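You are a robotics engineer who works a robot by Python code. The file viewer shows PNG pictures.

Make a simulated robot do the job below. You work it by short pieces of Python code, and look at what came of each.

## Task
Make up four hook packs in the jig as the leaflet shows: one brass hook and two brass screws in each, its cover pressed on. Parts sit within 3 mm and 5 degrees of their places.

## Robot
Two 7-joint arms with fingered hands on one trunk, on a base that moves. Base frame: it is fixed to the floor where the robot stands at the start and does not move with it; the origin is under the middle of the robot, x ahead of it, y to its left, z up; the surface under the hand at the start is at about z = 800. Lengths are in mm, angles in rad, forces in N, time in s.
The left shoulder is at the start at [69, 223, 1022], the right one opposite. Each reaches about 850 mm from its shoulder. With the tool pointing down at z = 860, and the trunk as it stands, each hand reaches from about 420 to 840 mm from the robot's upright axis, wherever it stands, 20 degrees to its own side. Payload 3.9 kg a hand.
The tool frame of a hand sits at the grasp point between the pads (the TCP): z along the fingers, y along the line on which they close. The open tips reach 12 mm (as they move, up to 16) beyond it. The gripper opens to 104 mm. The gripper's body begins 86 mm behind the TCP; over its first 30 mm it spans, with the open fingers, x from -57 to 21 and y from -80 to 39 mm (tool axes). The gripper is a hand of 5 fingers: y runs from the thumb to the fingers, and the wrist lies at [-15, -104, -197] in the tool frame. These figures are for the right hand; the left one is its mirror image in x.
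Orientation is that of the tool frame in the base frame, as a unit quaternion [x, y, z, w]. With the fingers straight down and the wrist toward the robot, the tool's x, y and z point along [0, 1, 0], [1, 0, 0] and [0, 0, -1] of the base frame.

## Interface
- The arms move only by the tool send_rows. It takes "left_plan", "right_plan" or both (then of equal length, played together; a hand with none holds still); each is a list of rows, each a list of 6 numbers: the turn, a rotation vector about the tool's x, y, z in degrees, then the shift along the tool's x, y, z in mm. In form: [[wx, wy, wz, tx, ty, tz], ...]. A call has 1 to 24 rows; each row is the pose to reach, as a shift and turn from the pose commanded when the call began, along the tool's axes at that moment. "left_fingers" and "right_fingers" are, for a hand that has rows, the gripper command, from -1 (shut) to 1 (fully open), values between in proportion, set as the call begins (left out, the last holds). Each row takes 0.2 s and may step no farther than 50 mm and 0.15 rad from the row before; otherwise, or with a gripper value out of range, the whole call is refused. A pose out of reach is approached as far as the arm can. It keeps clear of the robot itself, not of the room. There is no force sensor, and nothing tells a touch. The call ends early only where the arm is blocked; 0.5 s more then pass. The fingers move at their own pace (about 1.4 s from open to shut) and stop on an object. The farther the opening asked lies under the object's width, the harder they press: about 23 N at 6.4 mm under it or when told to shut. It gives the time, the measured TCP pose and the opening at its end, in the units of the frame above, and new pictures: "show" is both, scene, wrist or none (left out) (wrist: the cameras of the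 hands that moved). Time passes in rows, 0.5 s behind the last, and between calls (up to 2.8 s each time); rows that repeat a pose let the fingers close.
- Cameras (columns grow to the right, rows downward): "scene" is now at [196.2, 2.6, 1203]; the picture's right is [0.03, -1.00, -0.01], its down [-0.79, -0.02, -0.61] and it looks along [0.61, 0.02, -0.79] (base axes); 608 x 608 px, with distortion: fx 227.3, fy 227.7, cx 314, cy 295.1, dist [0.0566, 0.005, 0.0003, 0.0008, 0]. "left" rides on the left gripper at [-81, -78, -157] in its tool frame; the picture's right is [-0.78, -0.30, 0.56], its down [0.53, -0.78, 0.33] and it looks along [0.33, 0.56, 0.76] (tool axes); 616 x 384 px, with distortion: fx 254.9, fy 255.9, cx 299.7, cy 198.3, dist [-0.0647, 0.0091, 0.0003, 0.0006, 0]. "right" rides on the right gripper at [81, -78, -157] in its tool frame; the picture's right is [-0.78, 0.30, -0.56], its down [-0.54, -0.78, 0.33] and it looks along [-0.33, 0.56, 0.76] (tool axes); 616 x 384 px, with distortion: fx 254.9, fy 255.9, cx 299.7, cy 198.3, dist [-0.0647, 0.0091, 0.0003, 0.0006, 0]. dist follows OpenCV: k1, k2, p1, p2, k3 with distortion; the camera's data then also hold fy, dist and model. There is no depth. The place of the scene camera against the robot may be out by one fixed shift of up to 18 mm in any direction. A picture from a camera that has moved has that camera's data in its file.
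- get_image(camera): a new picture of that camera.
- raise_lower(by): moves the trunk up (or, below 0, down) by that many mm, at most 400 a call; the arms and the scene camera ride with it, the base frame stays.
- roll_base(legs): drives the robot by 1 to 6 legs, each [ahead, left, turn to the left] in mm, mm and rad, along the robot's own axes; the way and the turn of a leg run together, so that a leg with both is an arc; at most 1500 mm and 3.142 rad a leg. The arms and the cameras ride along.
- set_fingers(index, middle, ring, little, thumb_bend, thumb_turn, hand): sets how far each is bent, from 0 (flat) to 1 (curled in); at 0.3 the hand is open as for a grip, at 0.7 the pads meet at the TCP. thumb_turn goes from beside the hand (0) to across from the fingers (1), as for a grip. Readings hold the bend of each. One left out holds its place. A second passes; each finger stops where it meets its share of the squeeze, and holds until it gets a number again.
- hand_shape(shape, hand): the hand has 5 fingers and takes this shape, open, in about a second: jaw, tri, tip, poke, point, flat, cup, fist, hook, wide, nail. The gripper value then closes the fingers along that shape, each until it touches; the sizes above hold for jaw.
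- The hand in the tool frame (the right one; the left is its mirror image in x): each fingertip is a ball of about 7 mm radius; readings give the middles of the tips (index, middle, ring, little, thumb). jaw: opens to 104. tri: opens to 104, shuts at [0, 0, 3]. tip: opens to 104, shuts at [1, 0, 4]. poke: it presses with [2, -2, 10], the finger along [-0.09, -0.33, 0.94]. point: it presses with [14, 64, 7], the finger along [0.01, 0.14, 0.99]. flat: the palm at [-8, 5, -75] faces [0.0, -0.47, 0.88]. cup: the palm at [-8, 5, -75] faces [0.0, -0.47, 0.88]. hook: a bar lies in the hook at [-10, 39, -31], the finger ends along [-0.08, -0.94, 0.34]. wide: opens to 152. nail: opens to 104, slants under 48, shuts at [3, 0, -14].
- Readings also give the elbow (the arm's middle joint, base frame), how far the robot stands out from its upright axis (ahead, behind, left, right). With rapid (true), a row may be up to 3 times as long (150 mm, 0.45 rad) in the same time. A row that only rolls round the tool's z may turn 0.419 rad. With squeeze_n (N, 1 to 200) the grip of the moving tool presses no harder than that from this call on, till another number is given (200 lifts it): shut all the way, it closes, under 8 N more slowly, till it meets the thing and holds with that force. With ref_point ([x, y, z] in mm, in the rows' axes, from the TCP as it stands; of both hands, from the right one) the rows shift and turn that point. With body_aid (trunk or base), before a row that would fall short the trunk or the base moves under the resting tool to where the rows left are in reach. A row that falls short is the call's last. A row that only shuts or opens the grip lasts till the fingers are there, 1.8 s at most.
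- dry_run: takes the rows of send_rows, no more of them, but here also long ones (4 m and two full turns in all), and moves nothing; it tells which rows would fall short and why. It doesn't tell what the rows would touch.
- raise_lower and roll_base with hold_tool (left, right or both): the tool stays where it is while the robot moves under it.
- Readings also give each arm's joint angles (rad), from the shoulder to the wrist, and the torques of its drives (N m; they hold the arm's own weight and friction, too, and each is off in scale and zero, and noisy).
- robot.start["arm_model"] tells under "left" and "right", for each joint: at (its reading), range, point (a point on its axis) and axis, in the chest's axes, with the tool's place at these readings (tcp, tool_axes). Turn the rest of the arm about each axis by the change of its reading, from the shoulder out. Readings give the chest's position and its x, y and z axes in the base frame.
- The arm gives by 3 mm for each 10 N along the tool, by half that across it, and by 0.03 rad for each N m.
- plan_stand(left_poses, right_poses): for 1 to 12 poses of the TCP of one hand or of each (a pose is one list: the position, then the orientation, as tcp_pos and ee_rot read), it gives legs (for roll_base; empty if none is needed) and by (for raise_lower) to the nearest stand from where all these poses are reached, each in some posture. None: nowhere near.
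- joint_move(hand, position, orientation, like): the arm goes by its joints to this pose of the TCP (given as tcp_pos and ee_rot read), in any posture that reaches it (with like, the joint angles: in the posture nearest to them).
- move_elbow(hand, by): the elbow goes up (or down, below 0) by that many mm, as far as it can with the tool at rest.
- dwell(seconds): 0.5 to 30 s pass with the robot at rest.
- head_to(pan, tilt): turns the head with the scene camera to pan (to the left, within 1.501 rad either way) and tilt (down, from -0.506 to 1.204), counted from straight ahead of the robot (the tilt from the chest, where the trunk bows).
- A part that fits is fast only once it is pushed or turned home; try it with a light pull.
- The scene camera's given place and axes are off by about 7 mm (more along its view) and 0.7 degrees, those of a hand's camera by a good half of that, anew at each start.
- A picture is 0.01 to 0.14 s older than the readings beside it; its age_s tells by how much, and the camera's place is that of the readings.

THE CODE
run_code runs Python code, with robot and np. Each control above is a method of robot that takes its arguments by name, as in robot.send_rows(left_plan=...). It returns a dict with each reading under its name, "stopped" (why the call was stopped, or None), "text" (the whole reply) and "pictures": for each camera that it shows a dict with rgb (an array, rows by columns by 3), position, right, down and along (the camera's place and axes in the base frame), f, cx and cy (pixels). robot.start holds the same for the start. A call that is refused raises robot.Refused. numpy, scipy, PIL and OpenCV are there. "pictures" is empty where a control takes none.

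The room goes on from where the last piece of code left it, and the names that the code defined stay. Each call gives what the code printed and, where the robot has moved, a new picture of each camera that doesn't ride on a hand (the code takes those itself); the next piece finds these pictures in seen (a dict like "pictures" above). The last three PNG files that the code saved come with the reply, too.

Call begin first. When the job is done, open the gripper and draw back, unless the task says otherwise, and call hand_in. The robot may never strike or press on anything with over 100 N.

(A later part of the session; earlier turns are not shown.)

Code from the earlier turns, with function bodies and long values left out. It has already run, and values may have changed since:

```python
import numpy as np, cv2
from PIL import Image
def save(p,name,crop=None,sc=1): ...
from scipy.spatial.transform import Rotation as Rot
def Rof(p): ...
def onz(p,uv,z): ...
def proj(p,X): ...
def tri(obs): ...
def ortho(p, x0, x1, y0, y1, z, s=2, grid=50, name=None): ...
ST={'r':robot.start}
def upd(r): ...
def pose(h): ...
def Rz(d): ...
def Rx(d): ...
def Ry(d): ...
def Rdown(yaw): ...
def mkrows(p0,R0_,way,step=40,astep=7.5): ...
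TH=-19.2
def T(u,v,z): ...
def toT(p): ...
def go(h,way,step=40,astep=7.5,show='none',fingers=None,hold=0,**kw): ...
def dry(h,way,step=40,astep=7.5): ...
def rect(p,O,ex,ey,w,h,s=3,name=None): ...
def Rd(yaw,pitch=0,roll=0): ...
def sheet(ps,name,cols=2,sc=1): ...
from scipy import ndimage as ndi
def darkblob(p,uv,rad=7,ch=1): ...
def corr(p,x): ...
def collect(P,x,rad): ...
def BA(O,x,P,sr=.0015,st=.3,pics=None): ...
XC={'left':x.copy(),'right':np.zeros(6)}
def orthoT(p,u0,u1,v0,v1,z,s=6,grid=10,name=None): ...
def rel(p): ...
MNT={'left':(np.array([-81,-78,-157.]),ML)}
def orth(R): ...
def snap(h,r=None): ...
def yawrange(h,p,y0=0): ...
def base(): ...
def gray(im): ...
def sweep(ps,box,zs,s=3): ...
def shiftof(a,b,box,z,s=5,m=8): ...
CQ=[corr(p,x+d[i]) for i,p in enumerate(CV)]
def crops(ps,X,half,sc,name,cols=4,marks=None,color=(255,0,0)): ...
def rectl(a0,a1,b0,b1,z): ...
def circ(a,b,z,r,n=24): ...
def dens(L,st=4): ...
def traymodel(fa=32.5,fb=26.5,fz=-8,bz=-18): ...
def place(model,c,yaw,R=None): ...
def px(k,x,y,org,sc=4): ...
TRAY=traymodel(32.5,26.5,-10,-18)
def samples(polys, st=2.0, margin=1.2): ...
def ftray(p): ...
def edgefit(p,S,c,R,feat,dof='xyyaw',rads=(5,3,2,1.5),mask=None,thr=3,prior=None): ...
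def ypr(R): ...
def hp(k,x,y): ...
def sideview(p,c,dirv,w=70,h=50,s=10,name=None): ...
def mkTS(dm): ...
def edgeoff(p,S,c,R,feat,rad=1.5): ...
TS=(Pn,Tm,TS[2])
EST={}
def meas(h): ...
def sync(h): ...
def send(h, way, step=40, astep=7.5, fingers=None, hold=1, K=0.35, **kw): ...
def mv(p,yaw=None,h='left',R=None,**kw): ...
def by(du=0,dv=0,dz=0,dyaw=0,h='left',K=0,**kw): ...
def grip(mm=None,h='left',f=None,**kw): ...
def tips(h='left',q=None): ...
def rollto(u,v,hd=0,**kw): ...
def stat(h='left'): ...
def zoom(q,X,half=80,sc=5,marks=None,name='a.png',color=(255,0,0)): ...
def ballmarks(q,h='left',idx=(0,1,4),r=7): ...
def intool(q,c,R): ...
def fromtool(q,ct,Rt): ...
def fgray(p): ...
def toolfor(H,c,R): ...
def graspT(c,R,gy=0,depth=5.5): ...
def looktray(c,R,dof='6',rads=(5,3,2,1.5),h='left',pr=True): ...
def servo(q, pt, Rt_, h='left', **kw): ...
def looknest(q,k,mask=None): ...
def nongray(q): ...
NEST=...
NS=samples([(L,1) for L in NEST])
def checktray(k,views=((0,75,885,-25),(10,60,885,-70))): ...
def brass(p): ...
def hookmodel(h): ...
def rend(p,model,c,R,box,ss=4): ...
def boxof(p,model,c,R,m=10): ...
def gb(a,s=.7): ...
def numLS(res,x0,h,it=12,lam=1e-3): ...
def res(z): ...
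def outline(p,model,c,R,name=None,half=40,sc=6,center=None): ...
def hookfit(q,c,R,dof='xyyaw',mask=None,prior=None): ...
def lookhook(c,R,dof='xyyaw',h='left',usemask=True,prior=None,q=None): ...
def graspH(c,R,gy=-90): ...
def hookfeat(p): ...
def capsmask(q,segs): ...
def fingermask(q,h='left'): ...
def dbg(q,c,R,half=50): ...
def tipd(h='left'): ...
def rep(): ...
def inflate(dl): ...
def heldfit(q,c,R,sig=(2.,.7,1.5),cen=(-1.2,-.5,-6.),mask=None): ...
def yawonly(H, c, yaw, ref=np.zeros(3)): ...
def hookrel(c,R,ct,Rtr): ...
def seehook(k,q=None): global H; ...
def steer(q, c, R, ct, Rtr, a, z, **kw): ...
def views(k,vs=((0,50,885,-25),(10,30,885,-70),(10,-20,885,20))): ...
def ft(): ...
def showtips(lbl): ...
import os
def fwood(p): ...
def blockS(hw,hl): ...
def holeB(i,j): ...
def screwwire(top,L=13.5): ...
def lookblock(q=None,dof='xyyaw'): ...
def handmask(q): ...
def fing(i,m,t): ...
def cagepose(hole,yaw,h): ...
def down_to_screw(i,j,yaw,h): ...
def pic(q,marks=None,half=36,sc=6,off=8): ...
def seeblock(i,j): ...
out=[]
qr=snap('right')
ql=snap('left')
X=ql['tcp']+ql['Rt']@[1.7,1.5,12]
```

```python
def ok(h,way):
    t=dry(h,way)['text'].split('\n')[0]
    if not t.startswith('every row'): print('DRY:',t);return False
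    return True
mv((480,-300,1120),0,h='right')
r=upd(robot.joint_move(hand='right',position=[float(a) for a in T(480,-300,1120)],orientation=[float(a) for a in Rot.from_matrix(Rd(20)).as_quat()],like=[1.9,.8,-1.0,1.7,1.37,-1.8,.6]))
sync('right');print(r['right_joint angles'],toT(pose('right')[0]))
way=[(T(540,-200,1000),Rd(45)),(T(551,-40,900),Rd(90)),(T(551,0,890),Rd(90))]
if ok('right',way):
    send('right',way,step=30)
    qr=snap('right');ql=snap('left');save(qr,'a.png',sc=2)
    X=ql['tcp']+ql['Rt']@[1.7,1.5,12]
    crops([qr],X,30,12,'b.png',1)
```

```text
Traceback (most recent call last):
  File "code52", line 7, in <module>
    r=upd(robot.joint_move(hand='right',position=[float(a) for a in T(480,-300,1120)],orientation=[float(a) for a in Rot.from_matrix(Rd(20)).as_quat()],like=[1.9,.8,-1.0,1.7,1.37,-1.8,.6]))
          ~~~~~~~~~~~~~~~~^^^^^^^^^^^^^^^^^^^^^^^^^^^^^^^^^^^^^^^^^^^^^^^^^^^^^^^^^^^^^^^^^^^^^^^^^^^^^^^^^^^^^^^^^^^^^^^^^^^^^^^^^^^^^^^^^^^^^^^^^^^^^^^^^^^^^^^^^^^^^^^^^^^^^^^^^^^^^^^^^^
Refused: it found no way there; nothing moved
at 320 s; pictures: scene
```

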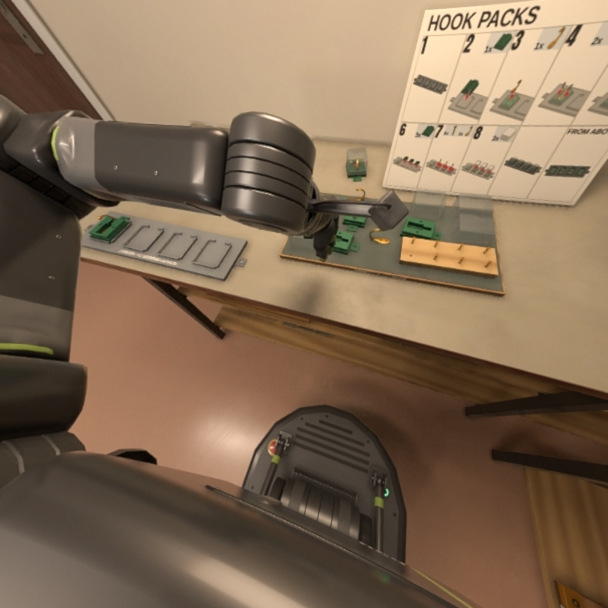

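```python
AM=robot.start['arm_model']
def fk(h,qj):
    m=AM[h];R=np.eye(3);t=np.zeros(3)
    for p_,a_,q0,q1 in zip(m['point'],m['axis'],m['at'],qj):
        a_=np.array(a_)/np.linalg.norm(a_);Rj=Rot.from_rotvec(a_*(q1-q0)).as_matrix();p_=np.array(p_)
        t=t+R@(p_-Rj@p_);R=R@Rj
    C=np.array(ST['r']['chest axes']).T;cp=np.array(ST['r']['chest position'])
    return cp+C@(R@np.array(m['tcp'])+t),orth(C@R@np.array(m['tool_axes']).T)
qj=np.array(ST['r']['right_joint angles']);print(qj,toT(fk('right',qj)[0]),toT(pose('right')[0]))
for w in ([qj[4],1.0,qj[6]],[qj[4],0.3,qj[6]],[qj[4],0.,qj[6]],[qj[4]+np.pi,-qj[5],qj[6]+np.pi],[qj[4]+np.pi,-.3,qj[6]+np.pi]):
    p_,R_=fk('right',np.r_[qj[:4],w]);print(np.array(w),toT(p_),toT(R_[:,2]))
def jm(h,p,R,like=None):
    k={} if like is None else {'like':[float(a) for a in like]}
    try:
        r=upd(robot.joint_move(hand=h,position=[float(a) for a in p],orientation=[float(a) for a in Rot.from_matrix(R).as_quat()],**k));sync(h);print('ok',r[h+'_joint angles'],toT(pose(h)[0]));return True
    except robot.Refused as e: print('refused',e);return False
for p_,y in [((520,-280,1030),45),((540,-250,1050),60),((480,-330,1050),20)]:
    if jm('right',T(*p_),Rd(y),[1.8,.8,-1.0,1.6,1.4,-1.5,0.]): break
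```

```text
[ 2.1   1.15 -0.97  1.79 -1.63  1.9  -2.54] [ 478.91 -298.69 1120.31] [ 482.   -297.64 1119.4 ]
[-1.63  1.   -2.54] [ 557.96 -197.53 1264.08] [ 0.59  0.46 -0.66]
[-1.63  0.3  -2.54] [ 514.84 -163.6  1405.61] [ 0.67  0.74 -0.09]
[-1.63  0.   -2.54] [ 471.49 -166.93 1455.47] [0.58 0.8  0.17]
[ 1.51 -1.9   0.6 ] [ 479.01 -298.59 1120.28] [-0.    0.01 -1.  ]
[ 1.51 -0.3   0.6 ] [ 514.85 -163.57 1405.62] [ 0.67  0.74 -0.09]
ok [1.785, 1.173, -0.908, 1.658, 1.813, -1.611, -0.213] [ 521.03 -279.6  1030.9 ]
at 327 s; pictures: scene
```

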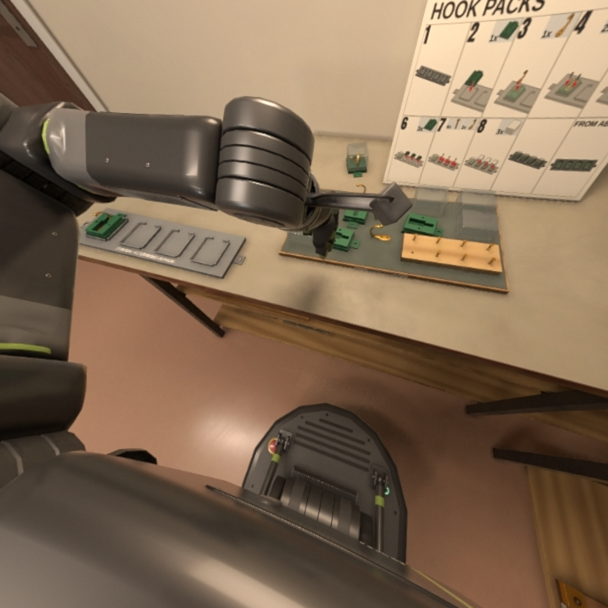

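```python
way=[(T(540,-200,1000),Rd(60)),(T(551,-40,900),Rd(90)),(T(551,0,890),Rd(90))]
if ok('right',way):
    send('right',way,step=30)
    qr=snap('right');ql=snap('left');save(qr,'a.png',sc=2)
    X=ql['tcp']+ql['Rt']@[1.7,1.5,12]
    crops([qr],X,30,12,'b.png',1)
```

```text
at 331 s; pictures: scene, a.png, b.png
```

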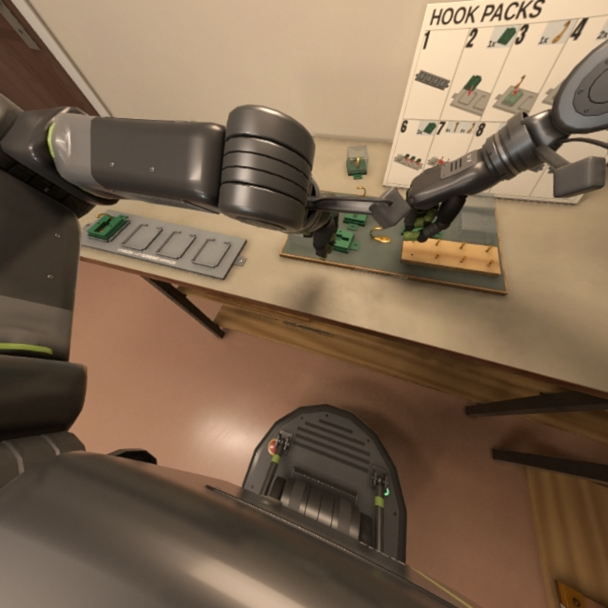

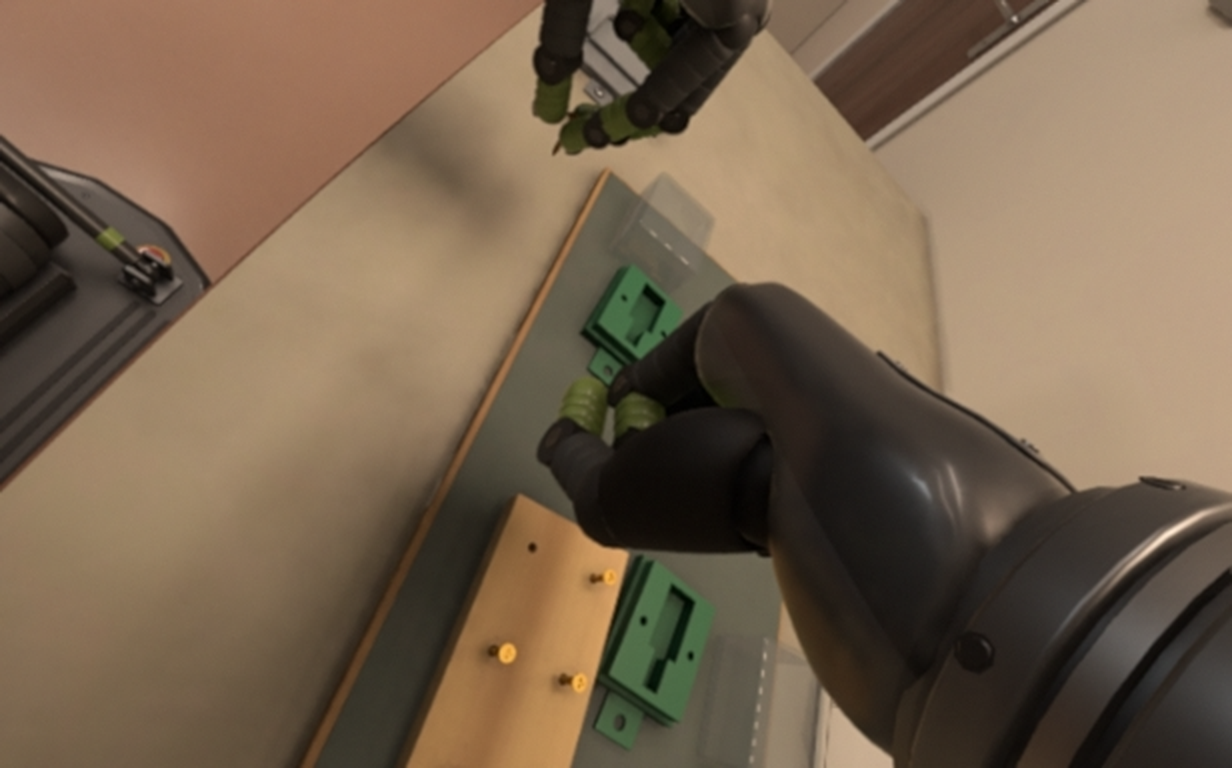

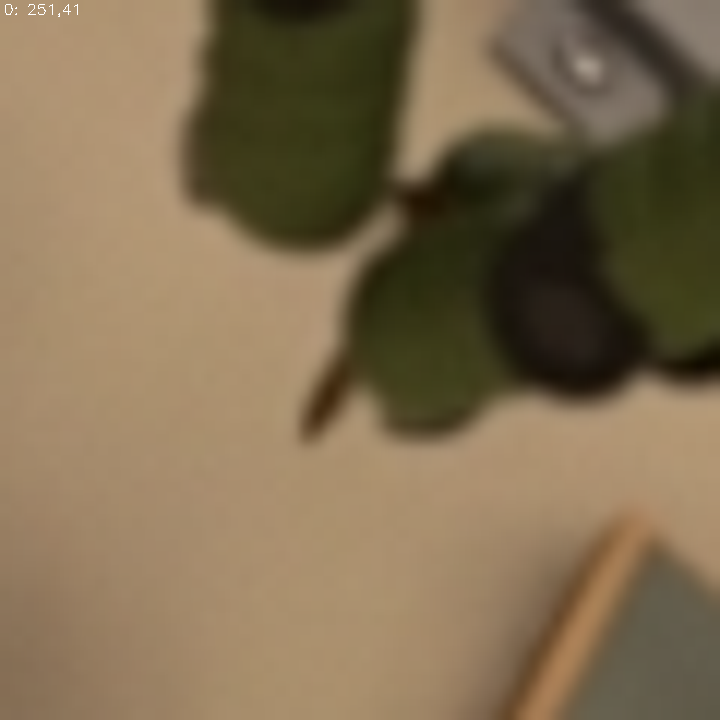

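```python
def side(qr,ql,half=26,sc=9,marks=None):
    X=ql['tcp']+ql['Rt']@[1.7,1.5,0];e=qr['position']-X;e[2]=0;e/=np.linalg.norm(e);ex=np.cross([0,0,1.],e)
    im=rect(qr,X-ex*20+[0,0,12],ex,np.array([0,0,-1.]),40,50,10)
    im=(255*(im/255.)**.65).astype(np.uint8);ov=im.copy()
    for a in range(0,41,5): cv2.line(ov,(a*10,0),(a*10,500),(0,255,255),1)
    for a in range(2,51,5): cv2.line(ov,(0,a*10),(400,a*10),(0,255,255),1)
    im=cv2.addWeighted(im,.8,ov,.2,0)
    for a in range(2,51,5): cv2.putText(im,str(a-12),(2,a*10-2),0,.4,(255,255,255),1)
    return im
out=[side(qr,ql)]
for y in (33,-33,-80):
    mv((470,150,900),y,astep=5,hold=3);ql=snap('left');qr=snap('right');out.append(side(qr,ql))
sheet(out,'a.png',4)
```

```text
at 340 s; pictures: scene, a.png
```

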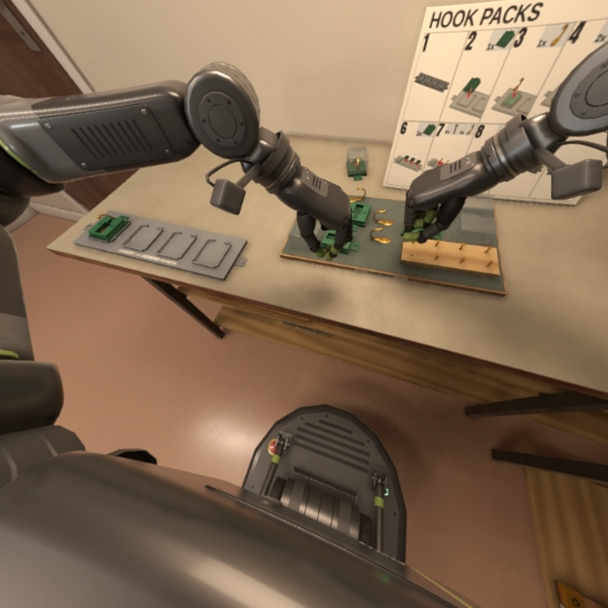

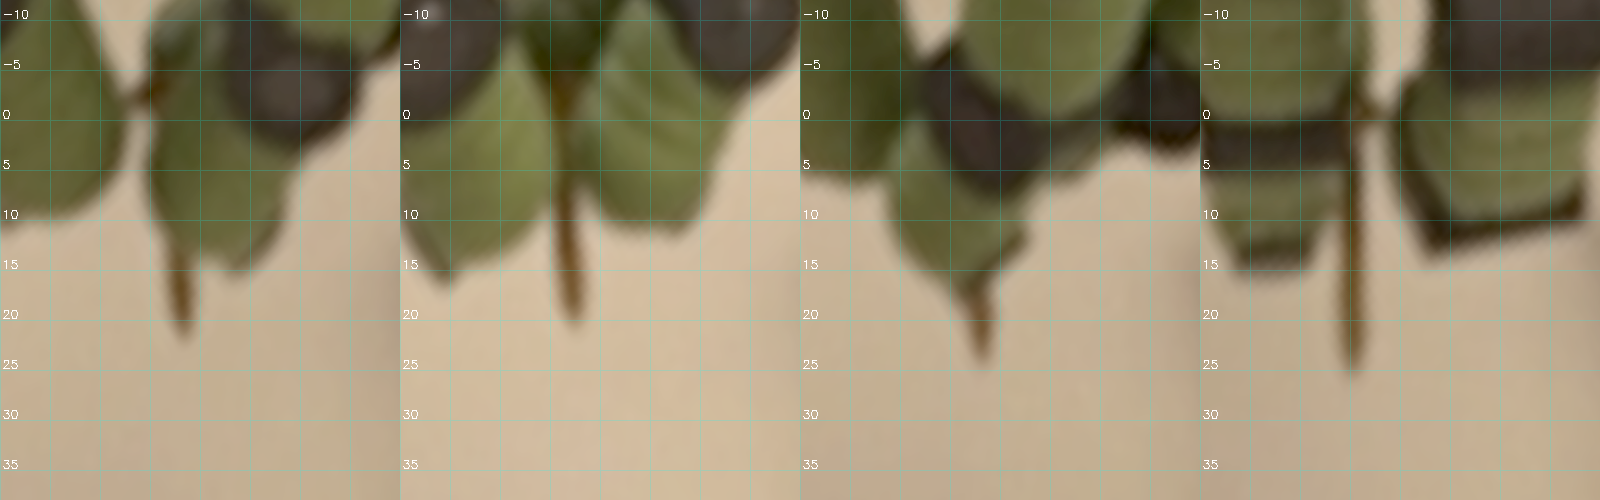

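```python
mv((540,-100,920),70,h='right');mv((530,220,900),-33,step=15,astep=5)
r=rollto(-20,520)
print(toT(EST['left'][0]),toT(EST['right'][0]))
def holeT(side): return np.array([0,17.4*side,0])
def seetray(k,h='left',q=None,dof='xyzyaw',mask=None):
    q=q or snap(h)
    m=hookfeat(q)>.5
    if h=='left': m=m|handmask(q)
    else:
        im=q['rgb'].astype(np.float32)+1;m=m|ndi.binary_opening((im[...,1]/im[...,0]<1.3)&(im[...,2]/im[...,1]<.5))
    m=ndi.binary_dilation(m,iterations=1)
    c0=T(*NT[k],826)+OFF[h]
    ct,Rtr,st=edgefit(q,TS,c0,Rz(TH+NY[k]),ftray(q),mask=m,rads=(7,5,3,2,1.5),dof='xy',thr=2)
    ct,Rtr,st=edgefit(q,TS,ct,Rtr,ftray(q),mask=m,rads=(2,1.5),dof=dof,thr=2)
    print('   tray',h,toT(ct),ypr(Rtr)[0].round(2),st);q['ct'],q['Rtr']=ct,Rtr
    return q
NT={0:(481.2,707.8)};NY={0:-.9};OFF={'left':np.zeros(3),'right':np.zeros(3)}
TIP0=np.array([2.,5.5,25.])
def screwover(k,side,gap,tip=None):
    tip=TIP0 if tip is None else tip
    Rt=Rd(33*side);hole=T(*NT[k],826)+Rz(TH+NY[k])@holeT(side)
    return hole+[0,0,gap]-Rt@tip,Rt
pt,Rt_=screwover(0,-1,8)
send('left',[(pt+[0,0,40],Rt_)],step=15);send('left',[(pt,Rt_)],step=8,hold=2)
ql=seetray(0);print('hole in tool',(ql['ct']+ql['Rtr']@holeT(-1)-ql['tcp'])@ql['Rt'])
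def obs(X,az,dist=215,z=845):
    e=T(np.cos(np.radians(az)),np.sin(np.radians(az)),0);cam=X+e*dist;cam[2]=z+157
    R=Rd(az+180);return cam-R@MNT['right'][0],R
hole=ql['ct']+ql['Rtr']@holeT(-1)
for az in (-90,-150): 
    p_,R_=obs(hole,az);print(toT(p_),ok('right',[(p_+[0,0,50],R_),(p_,R_)]))
p_,R_=obs(hole,-90);send('right',[(p_+[0,0,50],R_),(p_,R_)],step=30,hold=2)
qa=seetray(0,'right',dof='xyyaw');save(qa,'a.png',sc=2)
crops([qa],hole,40,10,'b.png',1,place(TRAY[:4],qa['ct'],0,qa['Rtr']))
Image.fromarray(pic(ql,place(TRAY[:4],ql['ct'],0,ql['Rtr']),half=70)).save('c.png')
```

```text
base [-20.59 523.44   0.06]
[475.15 686.23 900.1 ] [486.73 363.81 920.1 ]
   tray left [480.21 707.62 825.88] -0.97 (81, 81, 0.05)
hole in tool [ 2.64  4.79 30.93]
[560.91 553.22 845.  ] True
[401.77 551.58 845.  ] True
   tray right [472.78 711.2  826.  ] -1.62 (113, 98, 0.2)
at 351 s; pictures: scene, a.png, b.png, c.png
```

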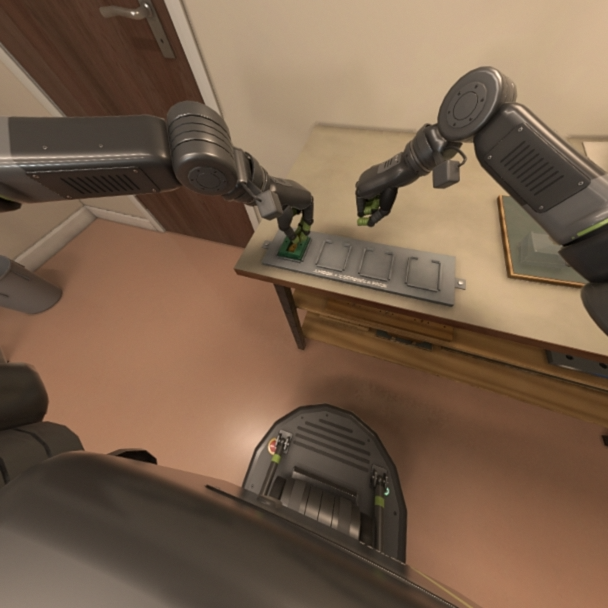

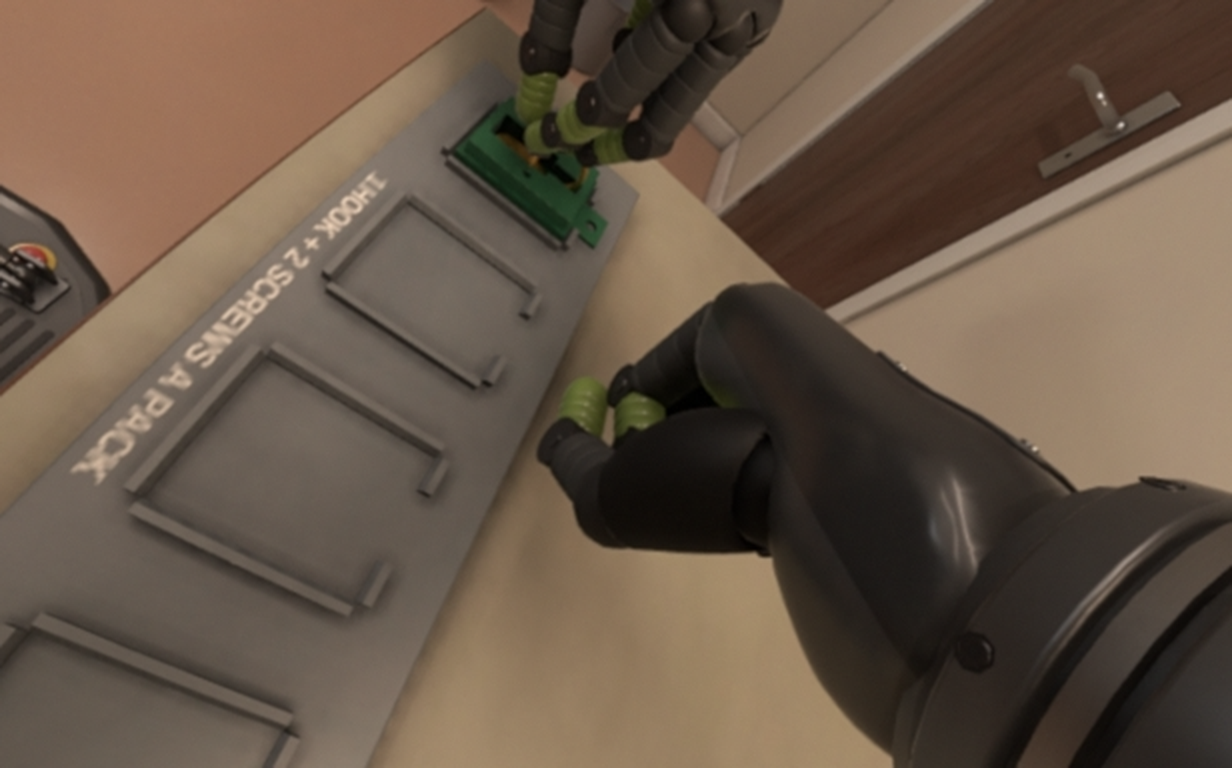

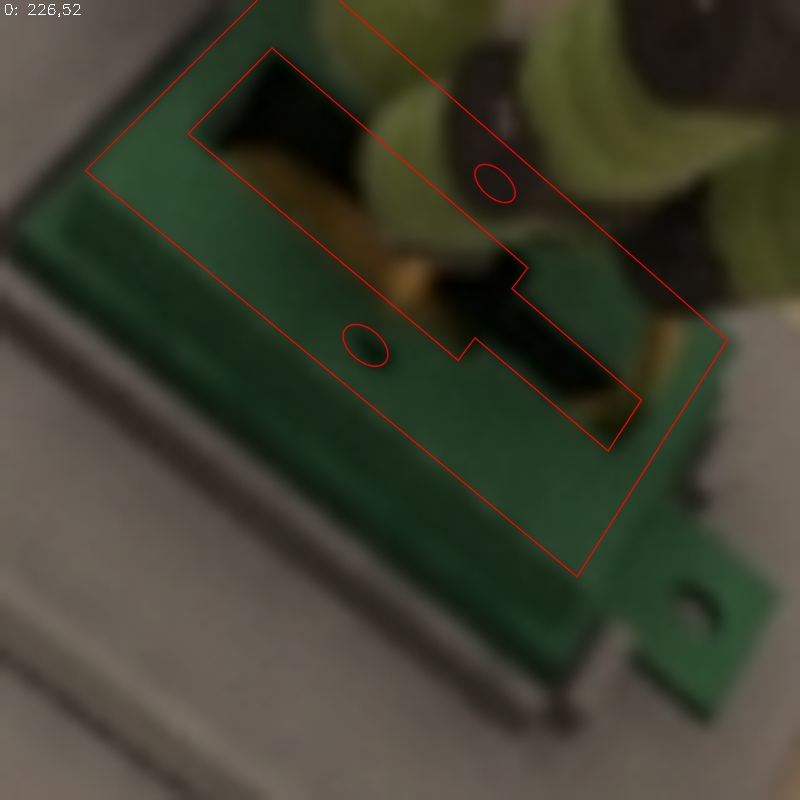

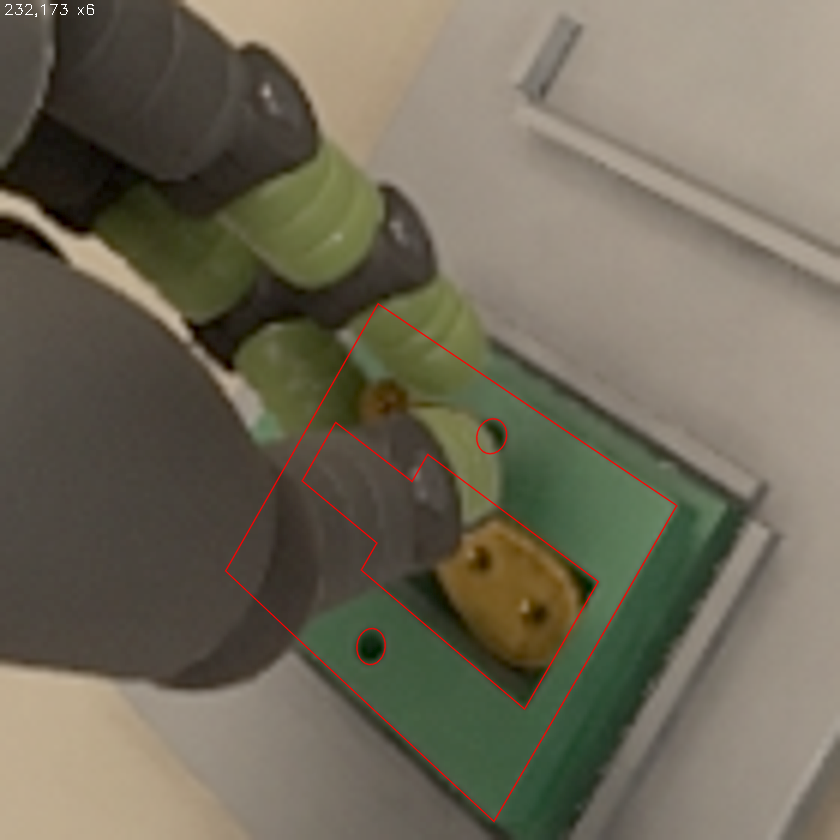

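```python
def multiS(ks):
    P_=[];T_=[];S_=[]
    for k in ks: P_.append(NS[0]+[0,-94.1*k,0]);T_.append(NS[1]);S_.append(NS[2])
    return np.concatenate(P_),np.concatenate(T_),np.concatenate(S_)
cJ=T(481.8,708.3,813);RJ=Rz(TH-.72)
def camcal(q,ks=(1,2,3)):
    S=multiS(ks);F=fgray(q);m=np.zeros(F.shape,bool)
    c,R,st=edgefit(q,S,cJ+CALO,RJ,F,dof='xyyaw',rads=(6,4,3),thr=3,mask=m)
    c,R,st=edgefit(q,S,c,R,F,dof='6',rads=(3,2,1.5,1.5),thr=3,mask=m)
    # true camera = move the seen jig onto the known one
    dR=RJ@R.T;pc=cJ+dR@(q['position']-c);Rc=dR@Rof(q)
    raw=q['raw'];R0_=orth(Rof(raw))
    x_=np.r_[Rot.from_matrix(R0_.T@Rc).as_rotvec(),R0_.T@(pc-raw['position'])]
    print(st,np.degrees(x_[:3]),x_[3:]);return x_,c,R
CALO=T(-6,3,0)
xa,c_,R_=camcal(qa)
crops([qa],T(480,560,813),150,3,'c.png',1,sum([place([n+[0,-94.1*k,0] for n in NEST],c_,0,R_) for k in (1,2,3)],[]))
XC['right']=xa
by(dz=-3,step=2)
def avgsnap(h,n=4):
    qs=[snap(h) for _ in range(n)];q=qs[-1];q['f32']=np.mean([a['rgb'].astype(np.float32) for a in qs],0);q['rgb']=np.round(q['f32']).astype(np.uint8);return q
def sidepic(q,X,w=40,up=24,dn=10,s=14,marks=None):
    e=q['position']-X;e[2]=0;e/=np.linalg.norm(e);ex=np.cross([0,0,1.],e)
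    q2=dict(q);f=q.get('f32',q['rgb'].astype(np.float32));f=f+1.0*(f-cv2.GaussianBlur(f,(0,0),1.3));q2['rgb']=f
    im=rect(q2,X-ex*w/2+[0,0,up],ex,np.array([0,0,-1.]),w,up+dn,s)
    im=(255*np.clip(im/np.percentile(im,99),0,1)**.75).astype(np.uint8)
    for a in range(-w//2,w//2+1,5):
        u=int((a+w/2)*s);cv2.line(im,(u,0),(u,8),(255,255,255),1);cv2.putText(im,str(a),(u+2,20),0,.4,(255,255,255),1)
    for a in range(-dn,up+1,5):
        v=int((up-a)*s);cv2.line(im,(0,v),(8,v),(255,255,255),1);cv2.putText(im,str(a),(10,v+4),0,.4,(255,255,255),1)
    u0,v0=int(w/2*s),int(up*s)
    for dx,dy in ((1,0),(-1,0),(0,1)): cv2.line(im,(u0+dx*45,v0+dy*45),(u0+dx*90,v0+dy*90),(255,0,0),1)
    q['side']=(X,ex,w,up,s)
    return im
def twoviews(k,side,azs=(-90,-150),dist=205,z=838):
    hole=T(*NT[k],826)+Rz(TH+NY[k])@holeT(side);qs=[];ims=[]
    for az in azs:
        p_,R_=obs(hole,az,dist,z);pc=EST['right'][0]
        if np.linalg.norm(pc-p_)>30: way=[(np.r_[pc[:2],max(pc[2],885)],EST['right'][1]),(np.r_[p_[:2],885],R_),(p_,R_)]
        else: way=[(p_,R_)]
        if not ok('right',way): continue
        send('right',way,step=35,hold=2)
        q=seetray(k,'right',avgsnap('right'),dof='xyyaw');qs.append(q);ims.append(sidepic(q,q['ct']+q['Rtr']@holeT(side)))
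    sheet(ims,'a.png',len(ims));return qs
qs=twoviews(0,-1)
xb,_,_=None,None,None;CALO=np.zeros(3);xb,_,_=camcal(qs[0]);xc_,_,_=camcal(qs[1],(1,2))
```

```text
(496, 496, 0.11) [ 0.05  0.01 -0.3 ] [4.12 6.12 6.59]
   tray right [483.06 703.45 826.  ] -0.85 (117, 102, 0.13)
   tray right [478.28 705.09 826.  ] -0.56 (88, 88, 0.05)
(482, 467, 0.11) [ 0.09 -0.06 -0.26] [3.75 4.94 6.37]
(192, 185, 0.08) [ 0.1  -0.14 -0.31] [5.88 5.78 6.31]
at 356 s; pictures: scene, c.png, a.png
```

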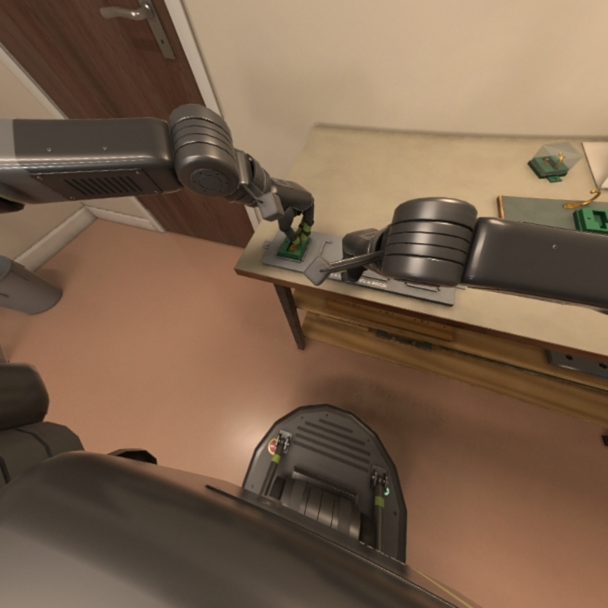

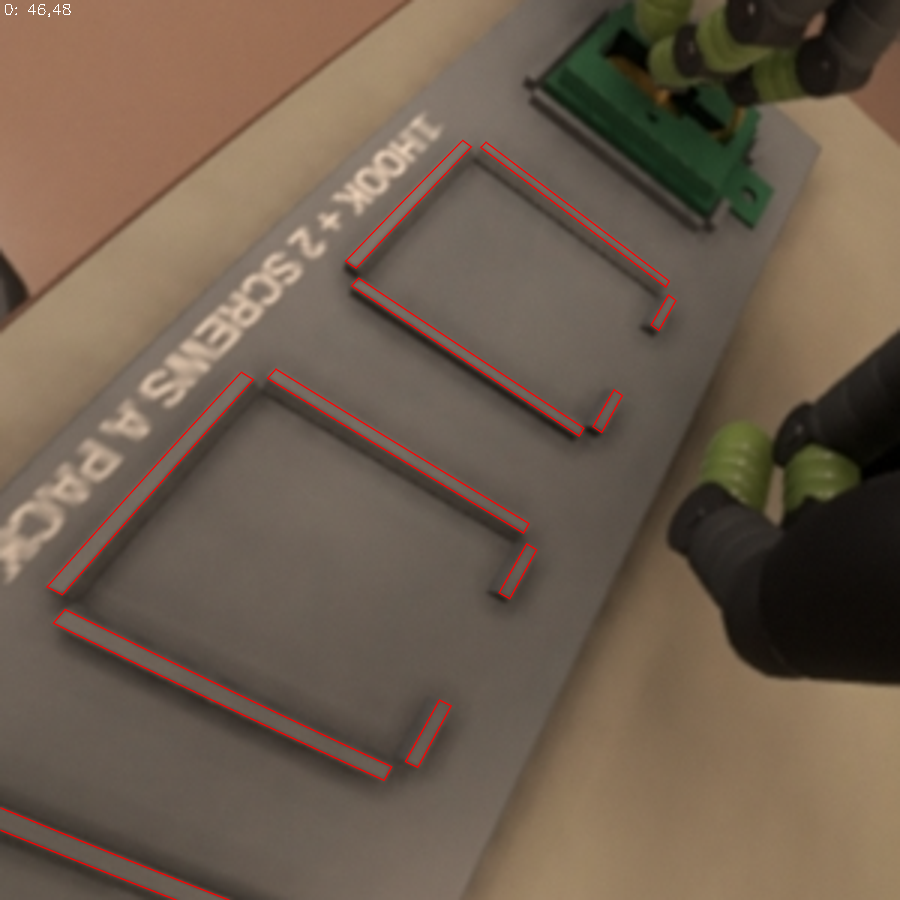

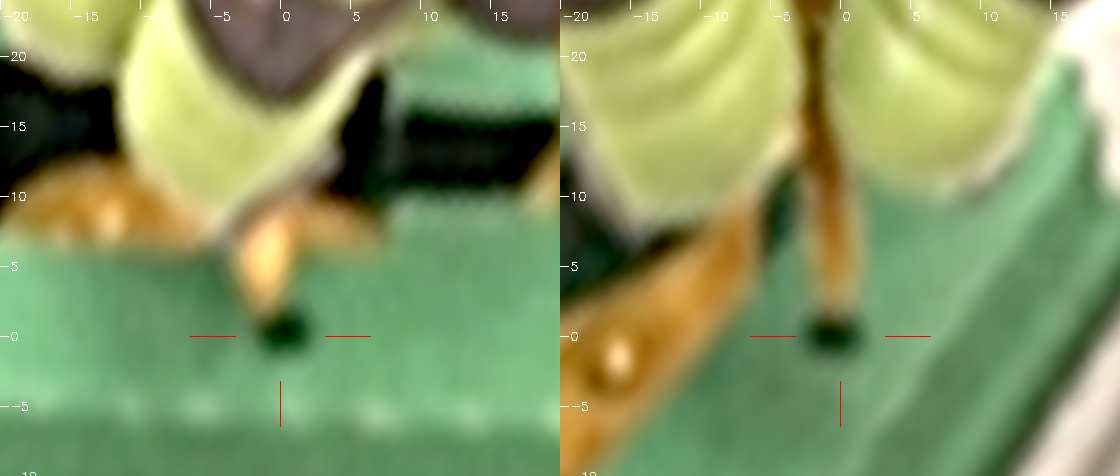

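```python
XC['right']=(xa+xb+xc_)/3
def watch(k,side):
    q=seetray(k,'right',avgsnap('right',3),dof='xyyaw');ql=seetray(k)
    print('hole in tool',(ql['ct']+ql['Rtr']@holeT(side)-ql['tcp'])@ql['Rt'])
    a=sidepic(q,q['ct']+q['Rtr']@holeT(side),w=30,s=12);b=pic(ql,half=34,sc=6)
    return np.vstack([a,b[:,24:384]])
by(du=1.5,dv=1.3,hold=2);out=[watch(0,-1)]
for dz in (-3,-3,-3):
    by(dz=dz,step=1.5,hold=2);out.append(watch(0,-1))
sheet(out,'a.png',4)
```

```text
tray right [479.05 705.94 826.  ] -0.72 (94, 93, 0.06)
   tray left [481.72 708.26 826.55] -0.95 (83, 83, 0.05)
hole in tool [ 0.53  3.91 28.13]
   tray right [479.04 705.92 826.  ] -0.78 (88, 88, 0.07)
   tray left [481.25 707.73 825.91] -0.95 (71, 71, 0.04)
hole in tool [ 0.89  3.12 25.73]
   tray right [479.09 705.9  826.  ] -0.77 (74, 73, 0.06)
   tray left [482.04 708.34 826.4 ] -0.99 (61, 61, 0.04)
hole in tool [ 0.27  3.4  22.96]
   tray right [479.1  705.88 826.  ] -0.94 (58, 56, 0.05)
   tray left [481.39 707.97 824.88] -1.05 (53, 53, 0.04)
hole in tool [ 1.2   3.74 20.28]
at 360 s; pictures: scene, a.png
```

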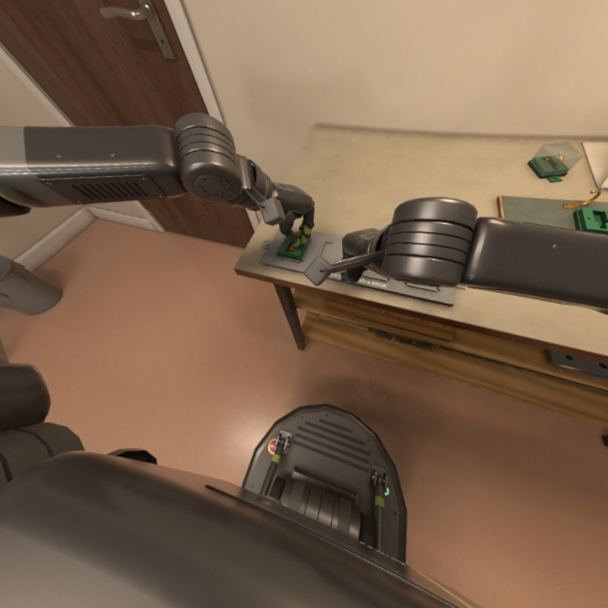

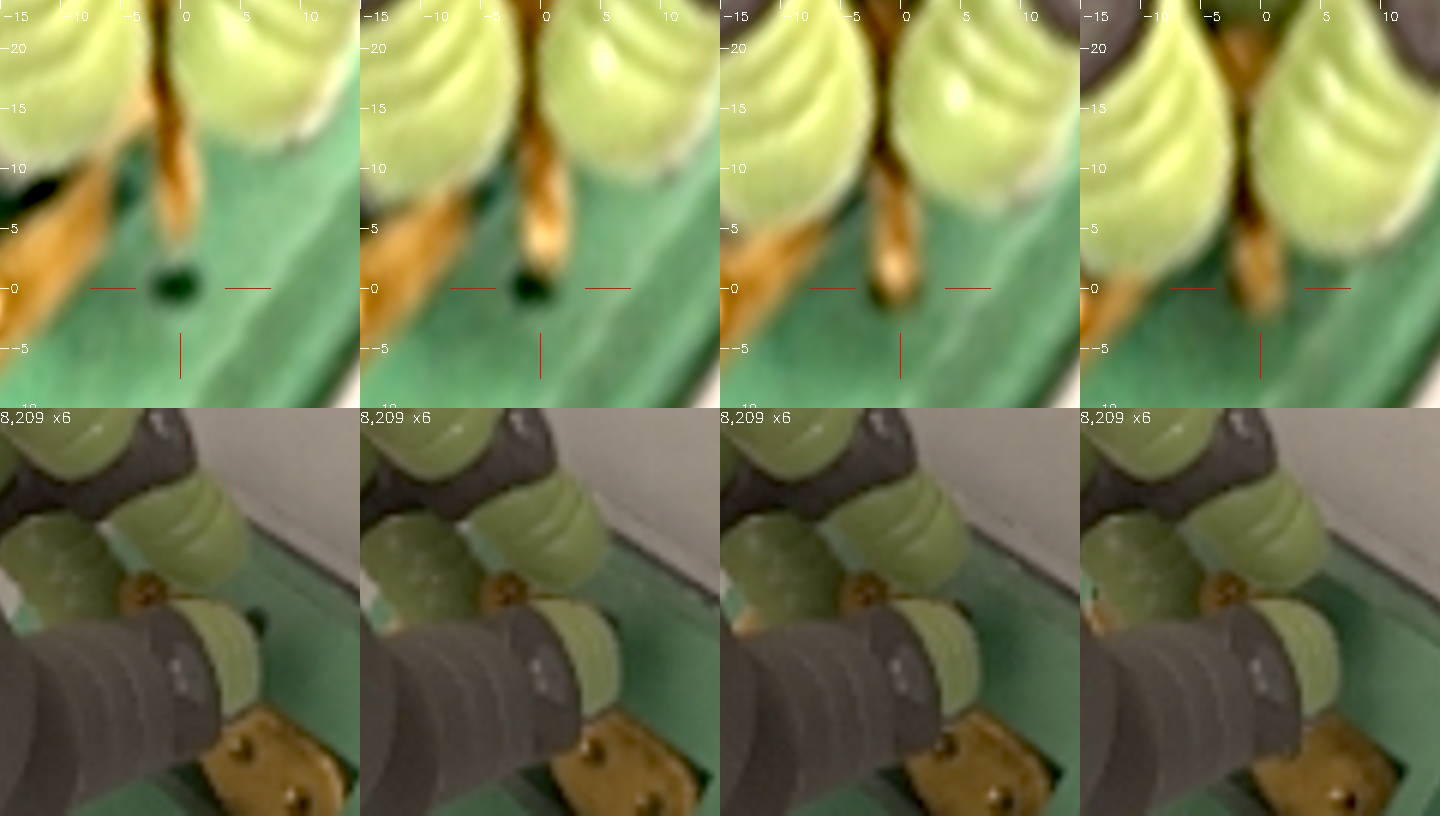

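```python
def bytool(x,y,z,**kw):
    d=toT(EST['left'][1]@np.array([x,y,z]));return by(*d,**kw)
bytool(0,1,4.5,step=1.5,hold=2);out=[watch(0,-1)]
fing(.66,.66,.66);out.append(watch(0,-1))
by(dz=12,step=4);out.append(watch(0,-1))
by(dz=25,step=8);out.append(watch(0,-1))
sheet(out,'a.png',4)
```

```text
tray right [479.17 705.72 826.  ] -1.39 (52, 52, 0.07)
   tray left [481.71 707.64 825.32] -1.11 (49, 49, 0.04)
hole in tool [ 0.04  2.82 15.6 ]
tips [[-6.2, 11.2, 4.7], [11.1, 12.4, 3.2], [-0.5, -13.0, 2.4]] [0.66, 0.66, 0.95, 0.96, 0.65, 1.0] 11.4
   tray right [479.18 705.77 826.  ] -1.17 (44, 41, 0.06)
   tray left [481.54 707.51 825.64] -1.13 (55, 55, 0.03)
hole in tool [-0.    2.33 14.91]
   tray right [480.1  704.48 826.  ] -1.04 (79, 77, 0.05)
   tray left [480.32 707.17 826.29] -0.88 (69, 69, 0.05)
hole in tool [-0.13  1.97 27.53]
   tray right [480.03 704.66 826.  ] -0.63 (111, 110, 0.06)
   tray left [480.49 707.11 826.55] -0.83 (117, 114, 0.05)
hole in tool [ 0.86  2.6  51.69]
at 365 s; pictures: scene, a.png
```

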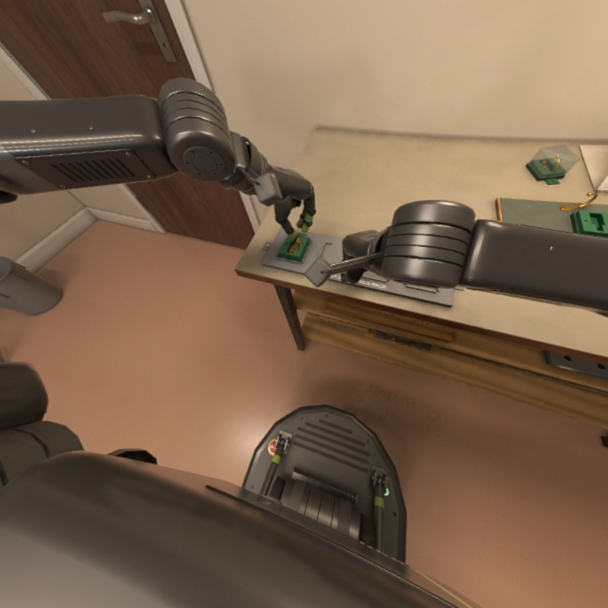

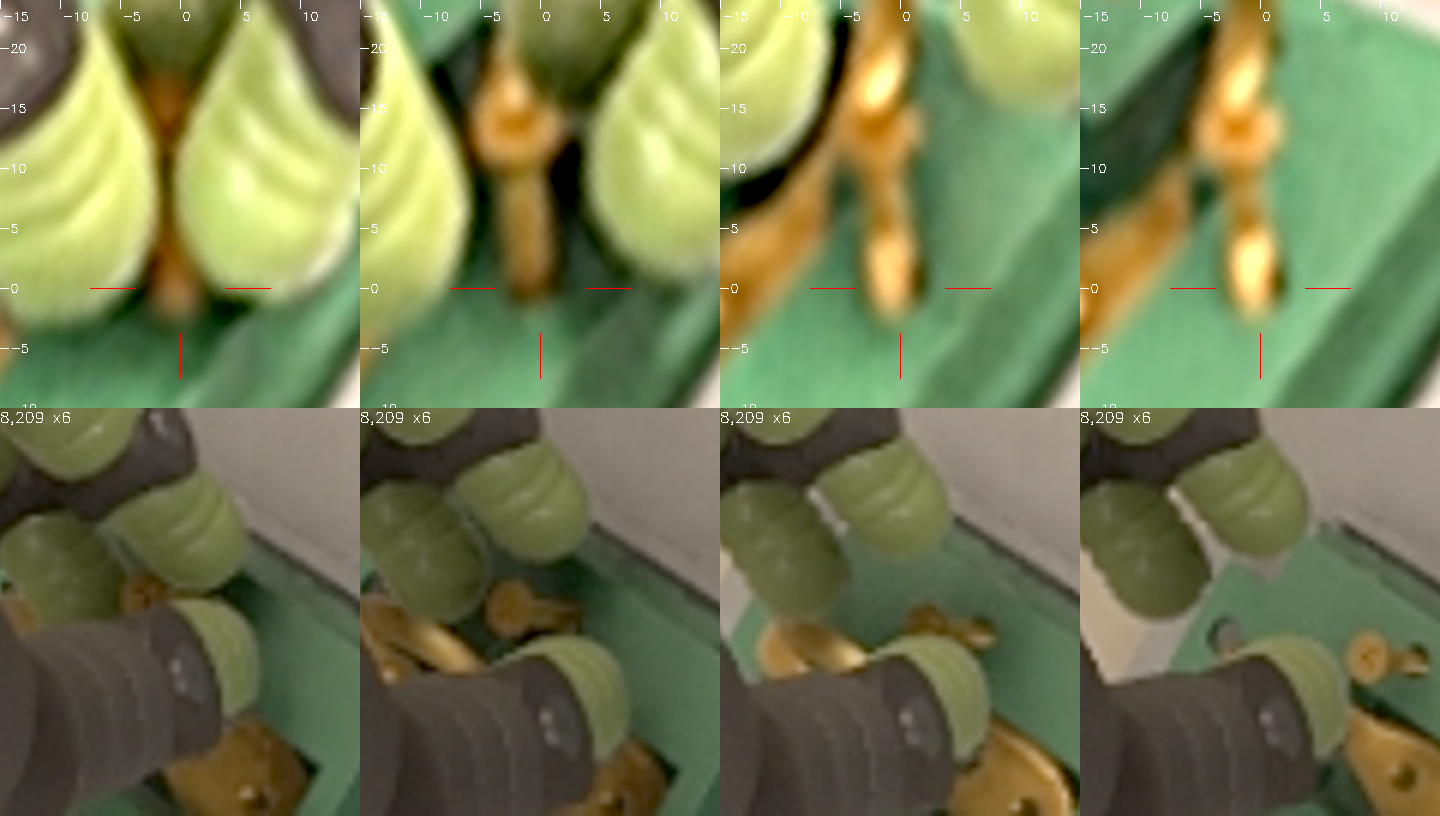

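```python
for nm,ob in [('sample head L',[(CQ[0],px(0,46,161,(332,66),6)),(CQ[3],px(0,68,127,(370,21),6)),(CQ[9],px(0,63,240,(263,64),6)),(CQ[1],px(0,90,572-408,(264,87),6))]),
              ('sample head R',[(CQ[0],px(0,138,51,(332,66),6)),(CQ[3],px(0,201,27,(370,21),6)),(CQ[9],px(0,92,104,(263,64),6)),(CQ[1],px(0,172,472-408,(264,87),6))]),
              ('sample tab hole',[(CQ[0],px(0,248,226,(332,66),6)),(CQ[3],px(0,252,246,(370,21),6)),(CQ[9],px(0,263,204,(263,64),6)),(CQ[1],px(0,258,634-408,(264,87),6))])]:
    X,e=tri(ob);print(nm,toT(X),np.abs(e).max())
mv((400,420,920),40,h='right')
def inspect(k,vs=((0,55,880,-25),(15,25,880,-75),(25,15,880,25),(60,75,880,0))):
    qs=[]
    for du,dv,z,y in vs:
        mv((NT[k][0]+du,NT[k][1]+dv,z),y,hold=2);qs.append(seetray(k,q=avgsnap('left',2)))
    return qs
def screwpics(qs,sides,name='a.png',hz=13.5):
    ims=[]
    for sd_ in sides:
        for q in qs:
            hole=q['ct']+q['Rtr']@holeT(sd_)
            crops([q],hole+[0,0,7],14,12,'t.png',1,[circ(0,0,hz,3.75)+hole,circ(0,0,0,2.3)+hole]);ims.append(np.array(Image.open('t.png')))
    os.remove('t.png');sheet(ims,name,len(qs))
qs=inspect(0);screwpics(qs,[-1])
```

```text
sample head L [873.32 183.6  827.43] 0.4
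sample head R [886.1  150.6  825.51] 0.4
sample tab hole [836.07 154.3  804.22] 0.3
   tray left [480.58 708.41 826.46] -0.92 (162, 131, 0.13)
   tray left [481.54 706.84 826.24] -0.83 (146, 143, 0.11)
   tray left [482.52 706.33 825.77] -0.89 (148, 132, 0.14)
   tray left [481.13 707.74 826.07] -0.91 (173, 159, 0.08)
at 375 s; pictures: scene, a.png
```

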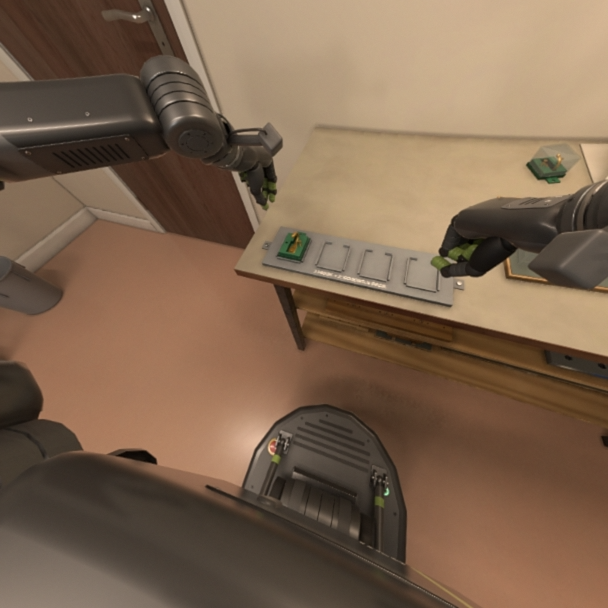

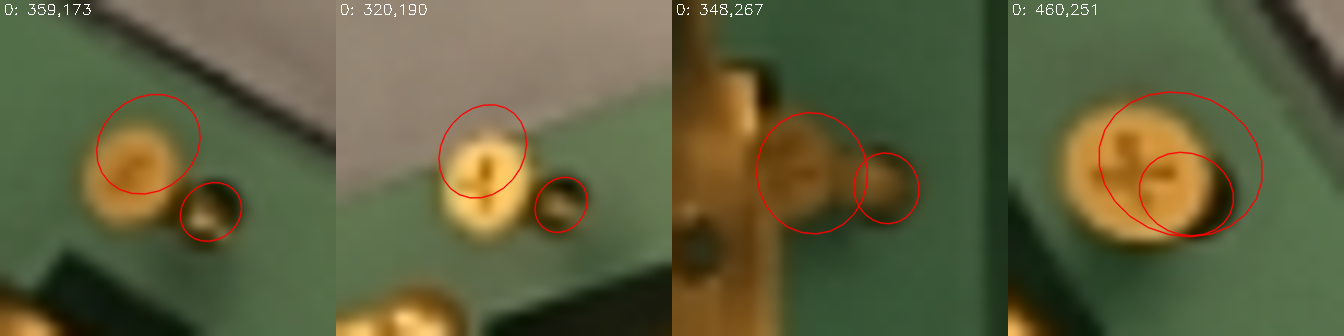

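```python
def intray(q):
    p=dict(q);R=q['Rtr'];p['position']=(q['position']-q['ct'])@R;p['right'],p['down'],p['along']=q['right']@R,q['down']@R,q['along']@R;return p
ob=[((130,175),(359,173)),((150,185),(320,190)),((121,165),(348,267)),((129,173),(460,251))]
X,e=tri([(intray(q),px(0,*o[0],o[1],12)) for q,o in zip(qs,ob)]);print(X-holeT(-1),e)
# sample
SQ=[]
for i in (0,3,9,1,4,2):
    q=dict(CQ[i]);best=None
    c,R,st=edgefit(q,TS,T(879,167,817.5),Rz(TH-160),ftray(q),rads=(4,3,2,1.5),thr=1.5);print(i,toT(c),ypr(R)[0],st)
    q['ct'],q['Rtr']=c,R;SQ.append(q)
ims=[]
for q in SQ:
    crops([q],q['ct']+[0,0,8],26,9,'t.png',1,place(TRAY[:2],q['ct'],0,q['Rtr']));ims.append(np.array(Image.open('t.png')))
os.remove('t.png');sheet(ims,'a.png',3)
```

```text
[ 0.67  2.06 11.72] [array([ 0.1, -0.2]), array([ 0.2, -0. ]), array([-0.1, -0.2]), array([-0.2,  0. ])]
0 [877.07 167.15 817.5 ] -162.44418173584967 (133, 127, 0.1)
3 [876.28 167.07 817.5 ] -162.53818842596226 (147, 140, 0.11)
9 [875.87 166.65 817.5 ] -162.69955431764825 (147, 141, 0.13)
1 [876.32 166.7  817.5 ] -162.62144183814334 (149, 142, 0.15)
4 [876.4  167.47 817.5 ] -162.2262665540461 (126, 117, 0.09)
2 [876.   166.81 817.5 ] -162.50698477027873 (128, 123, 0.11)
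at 375 s; pictures: a.png
```

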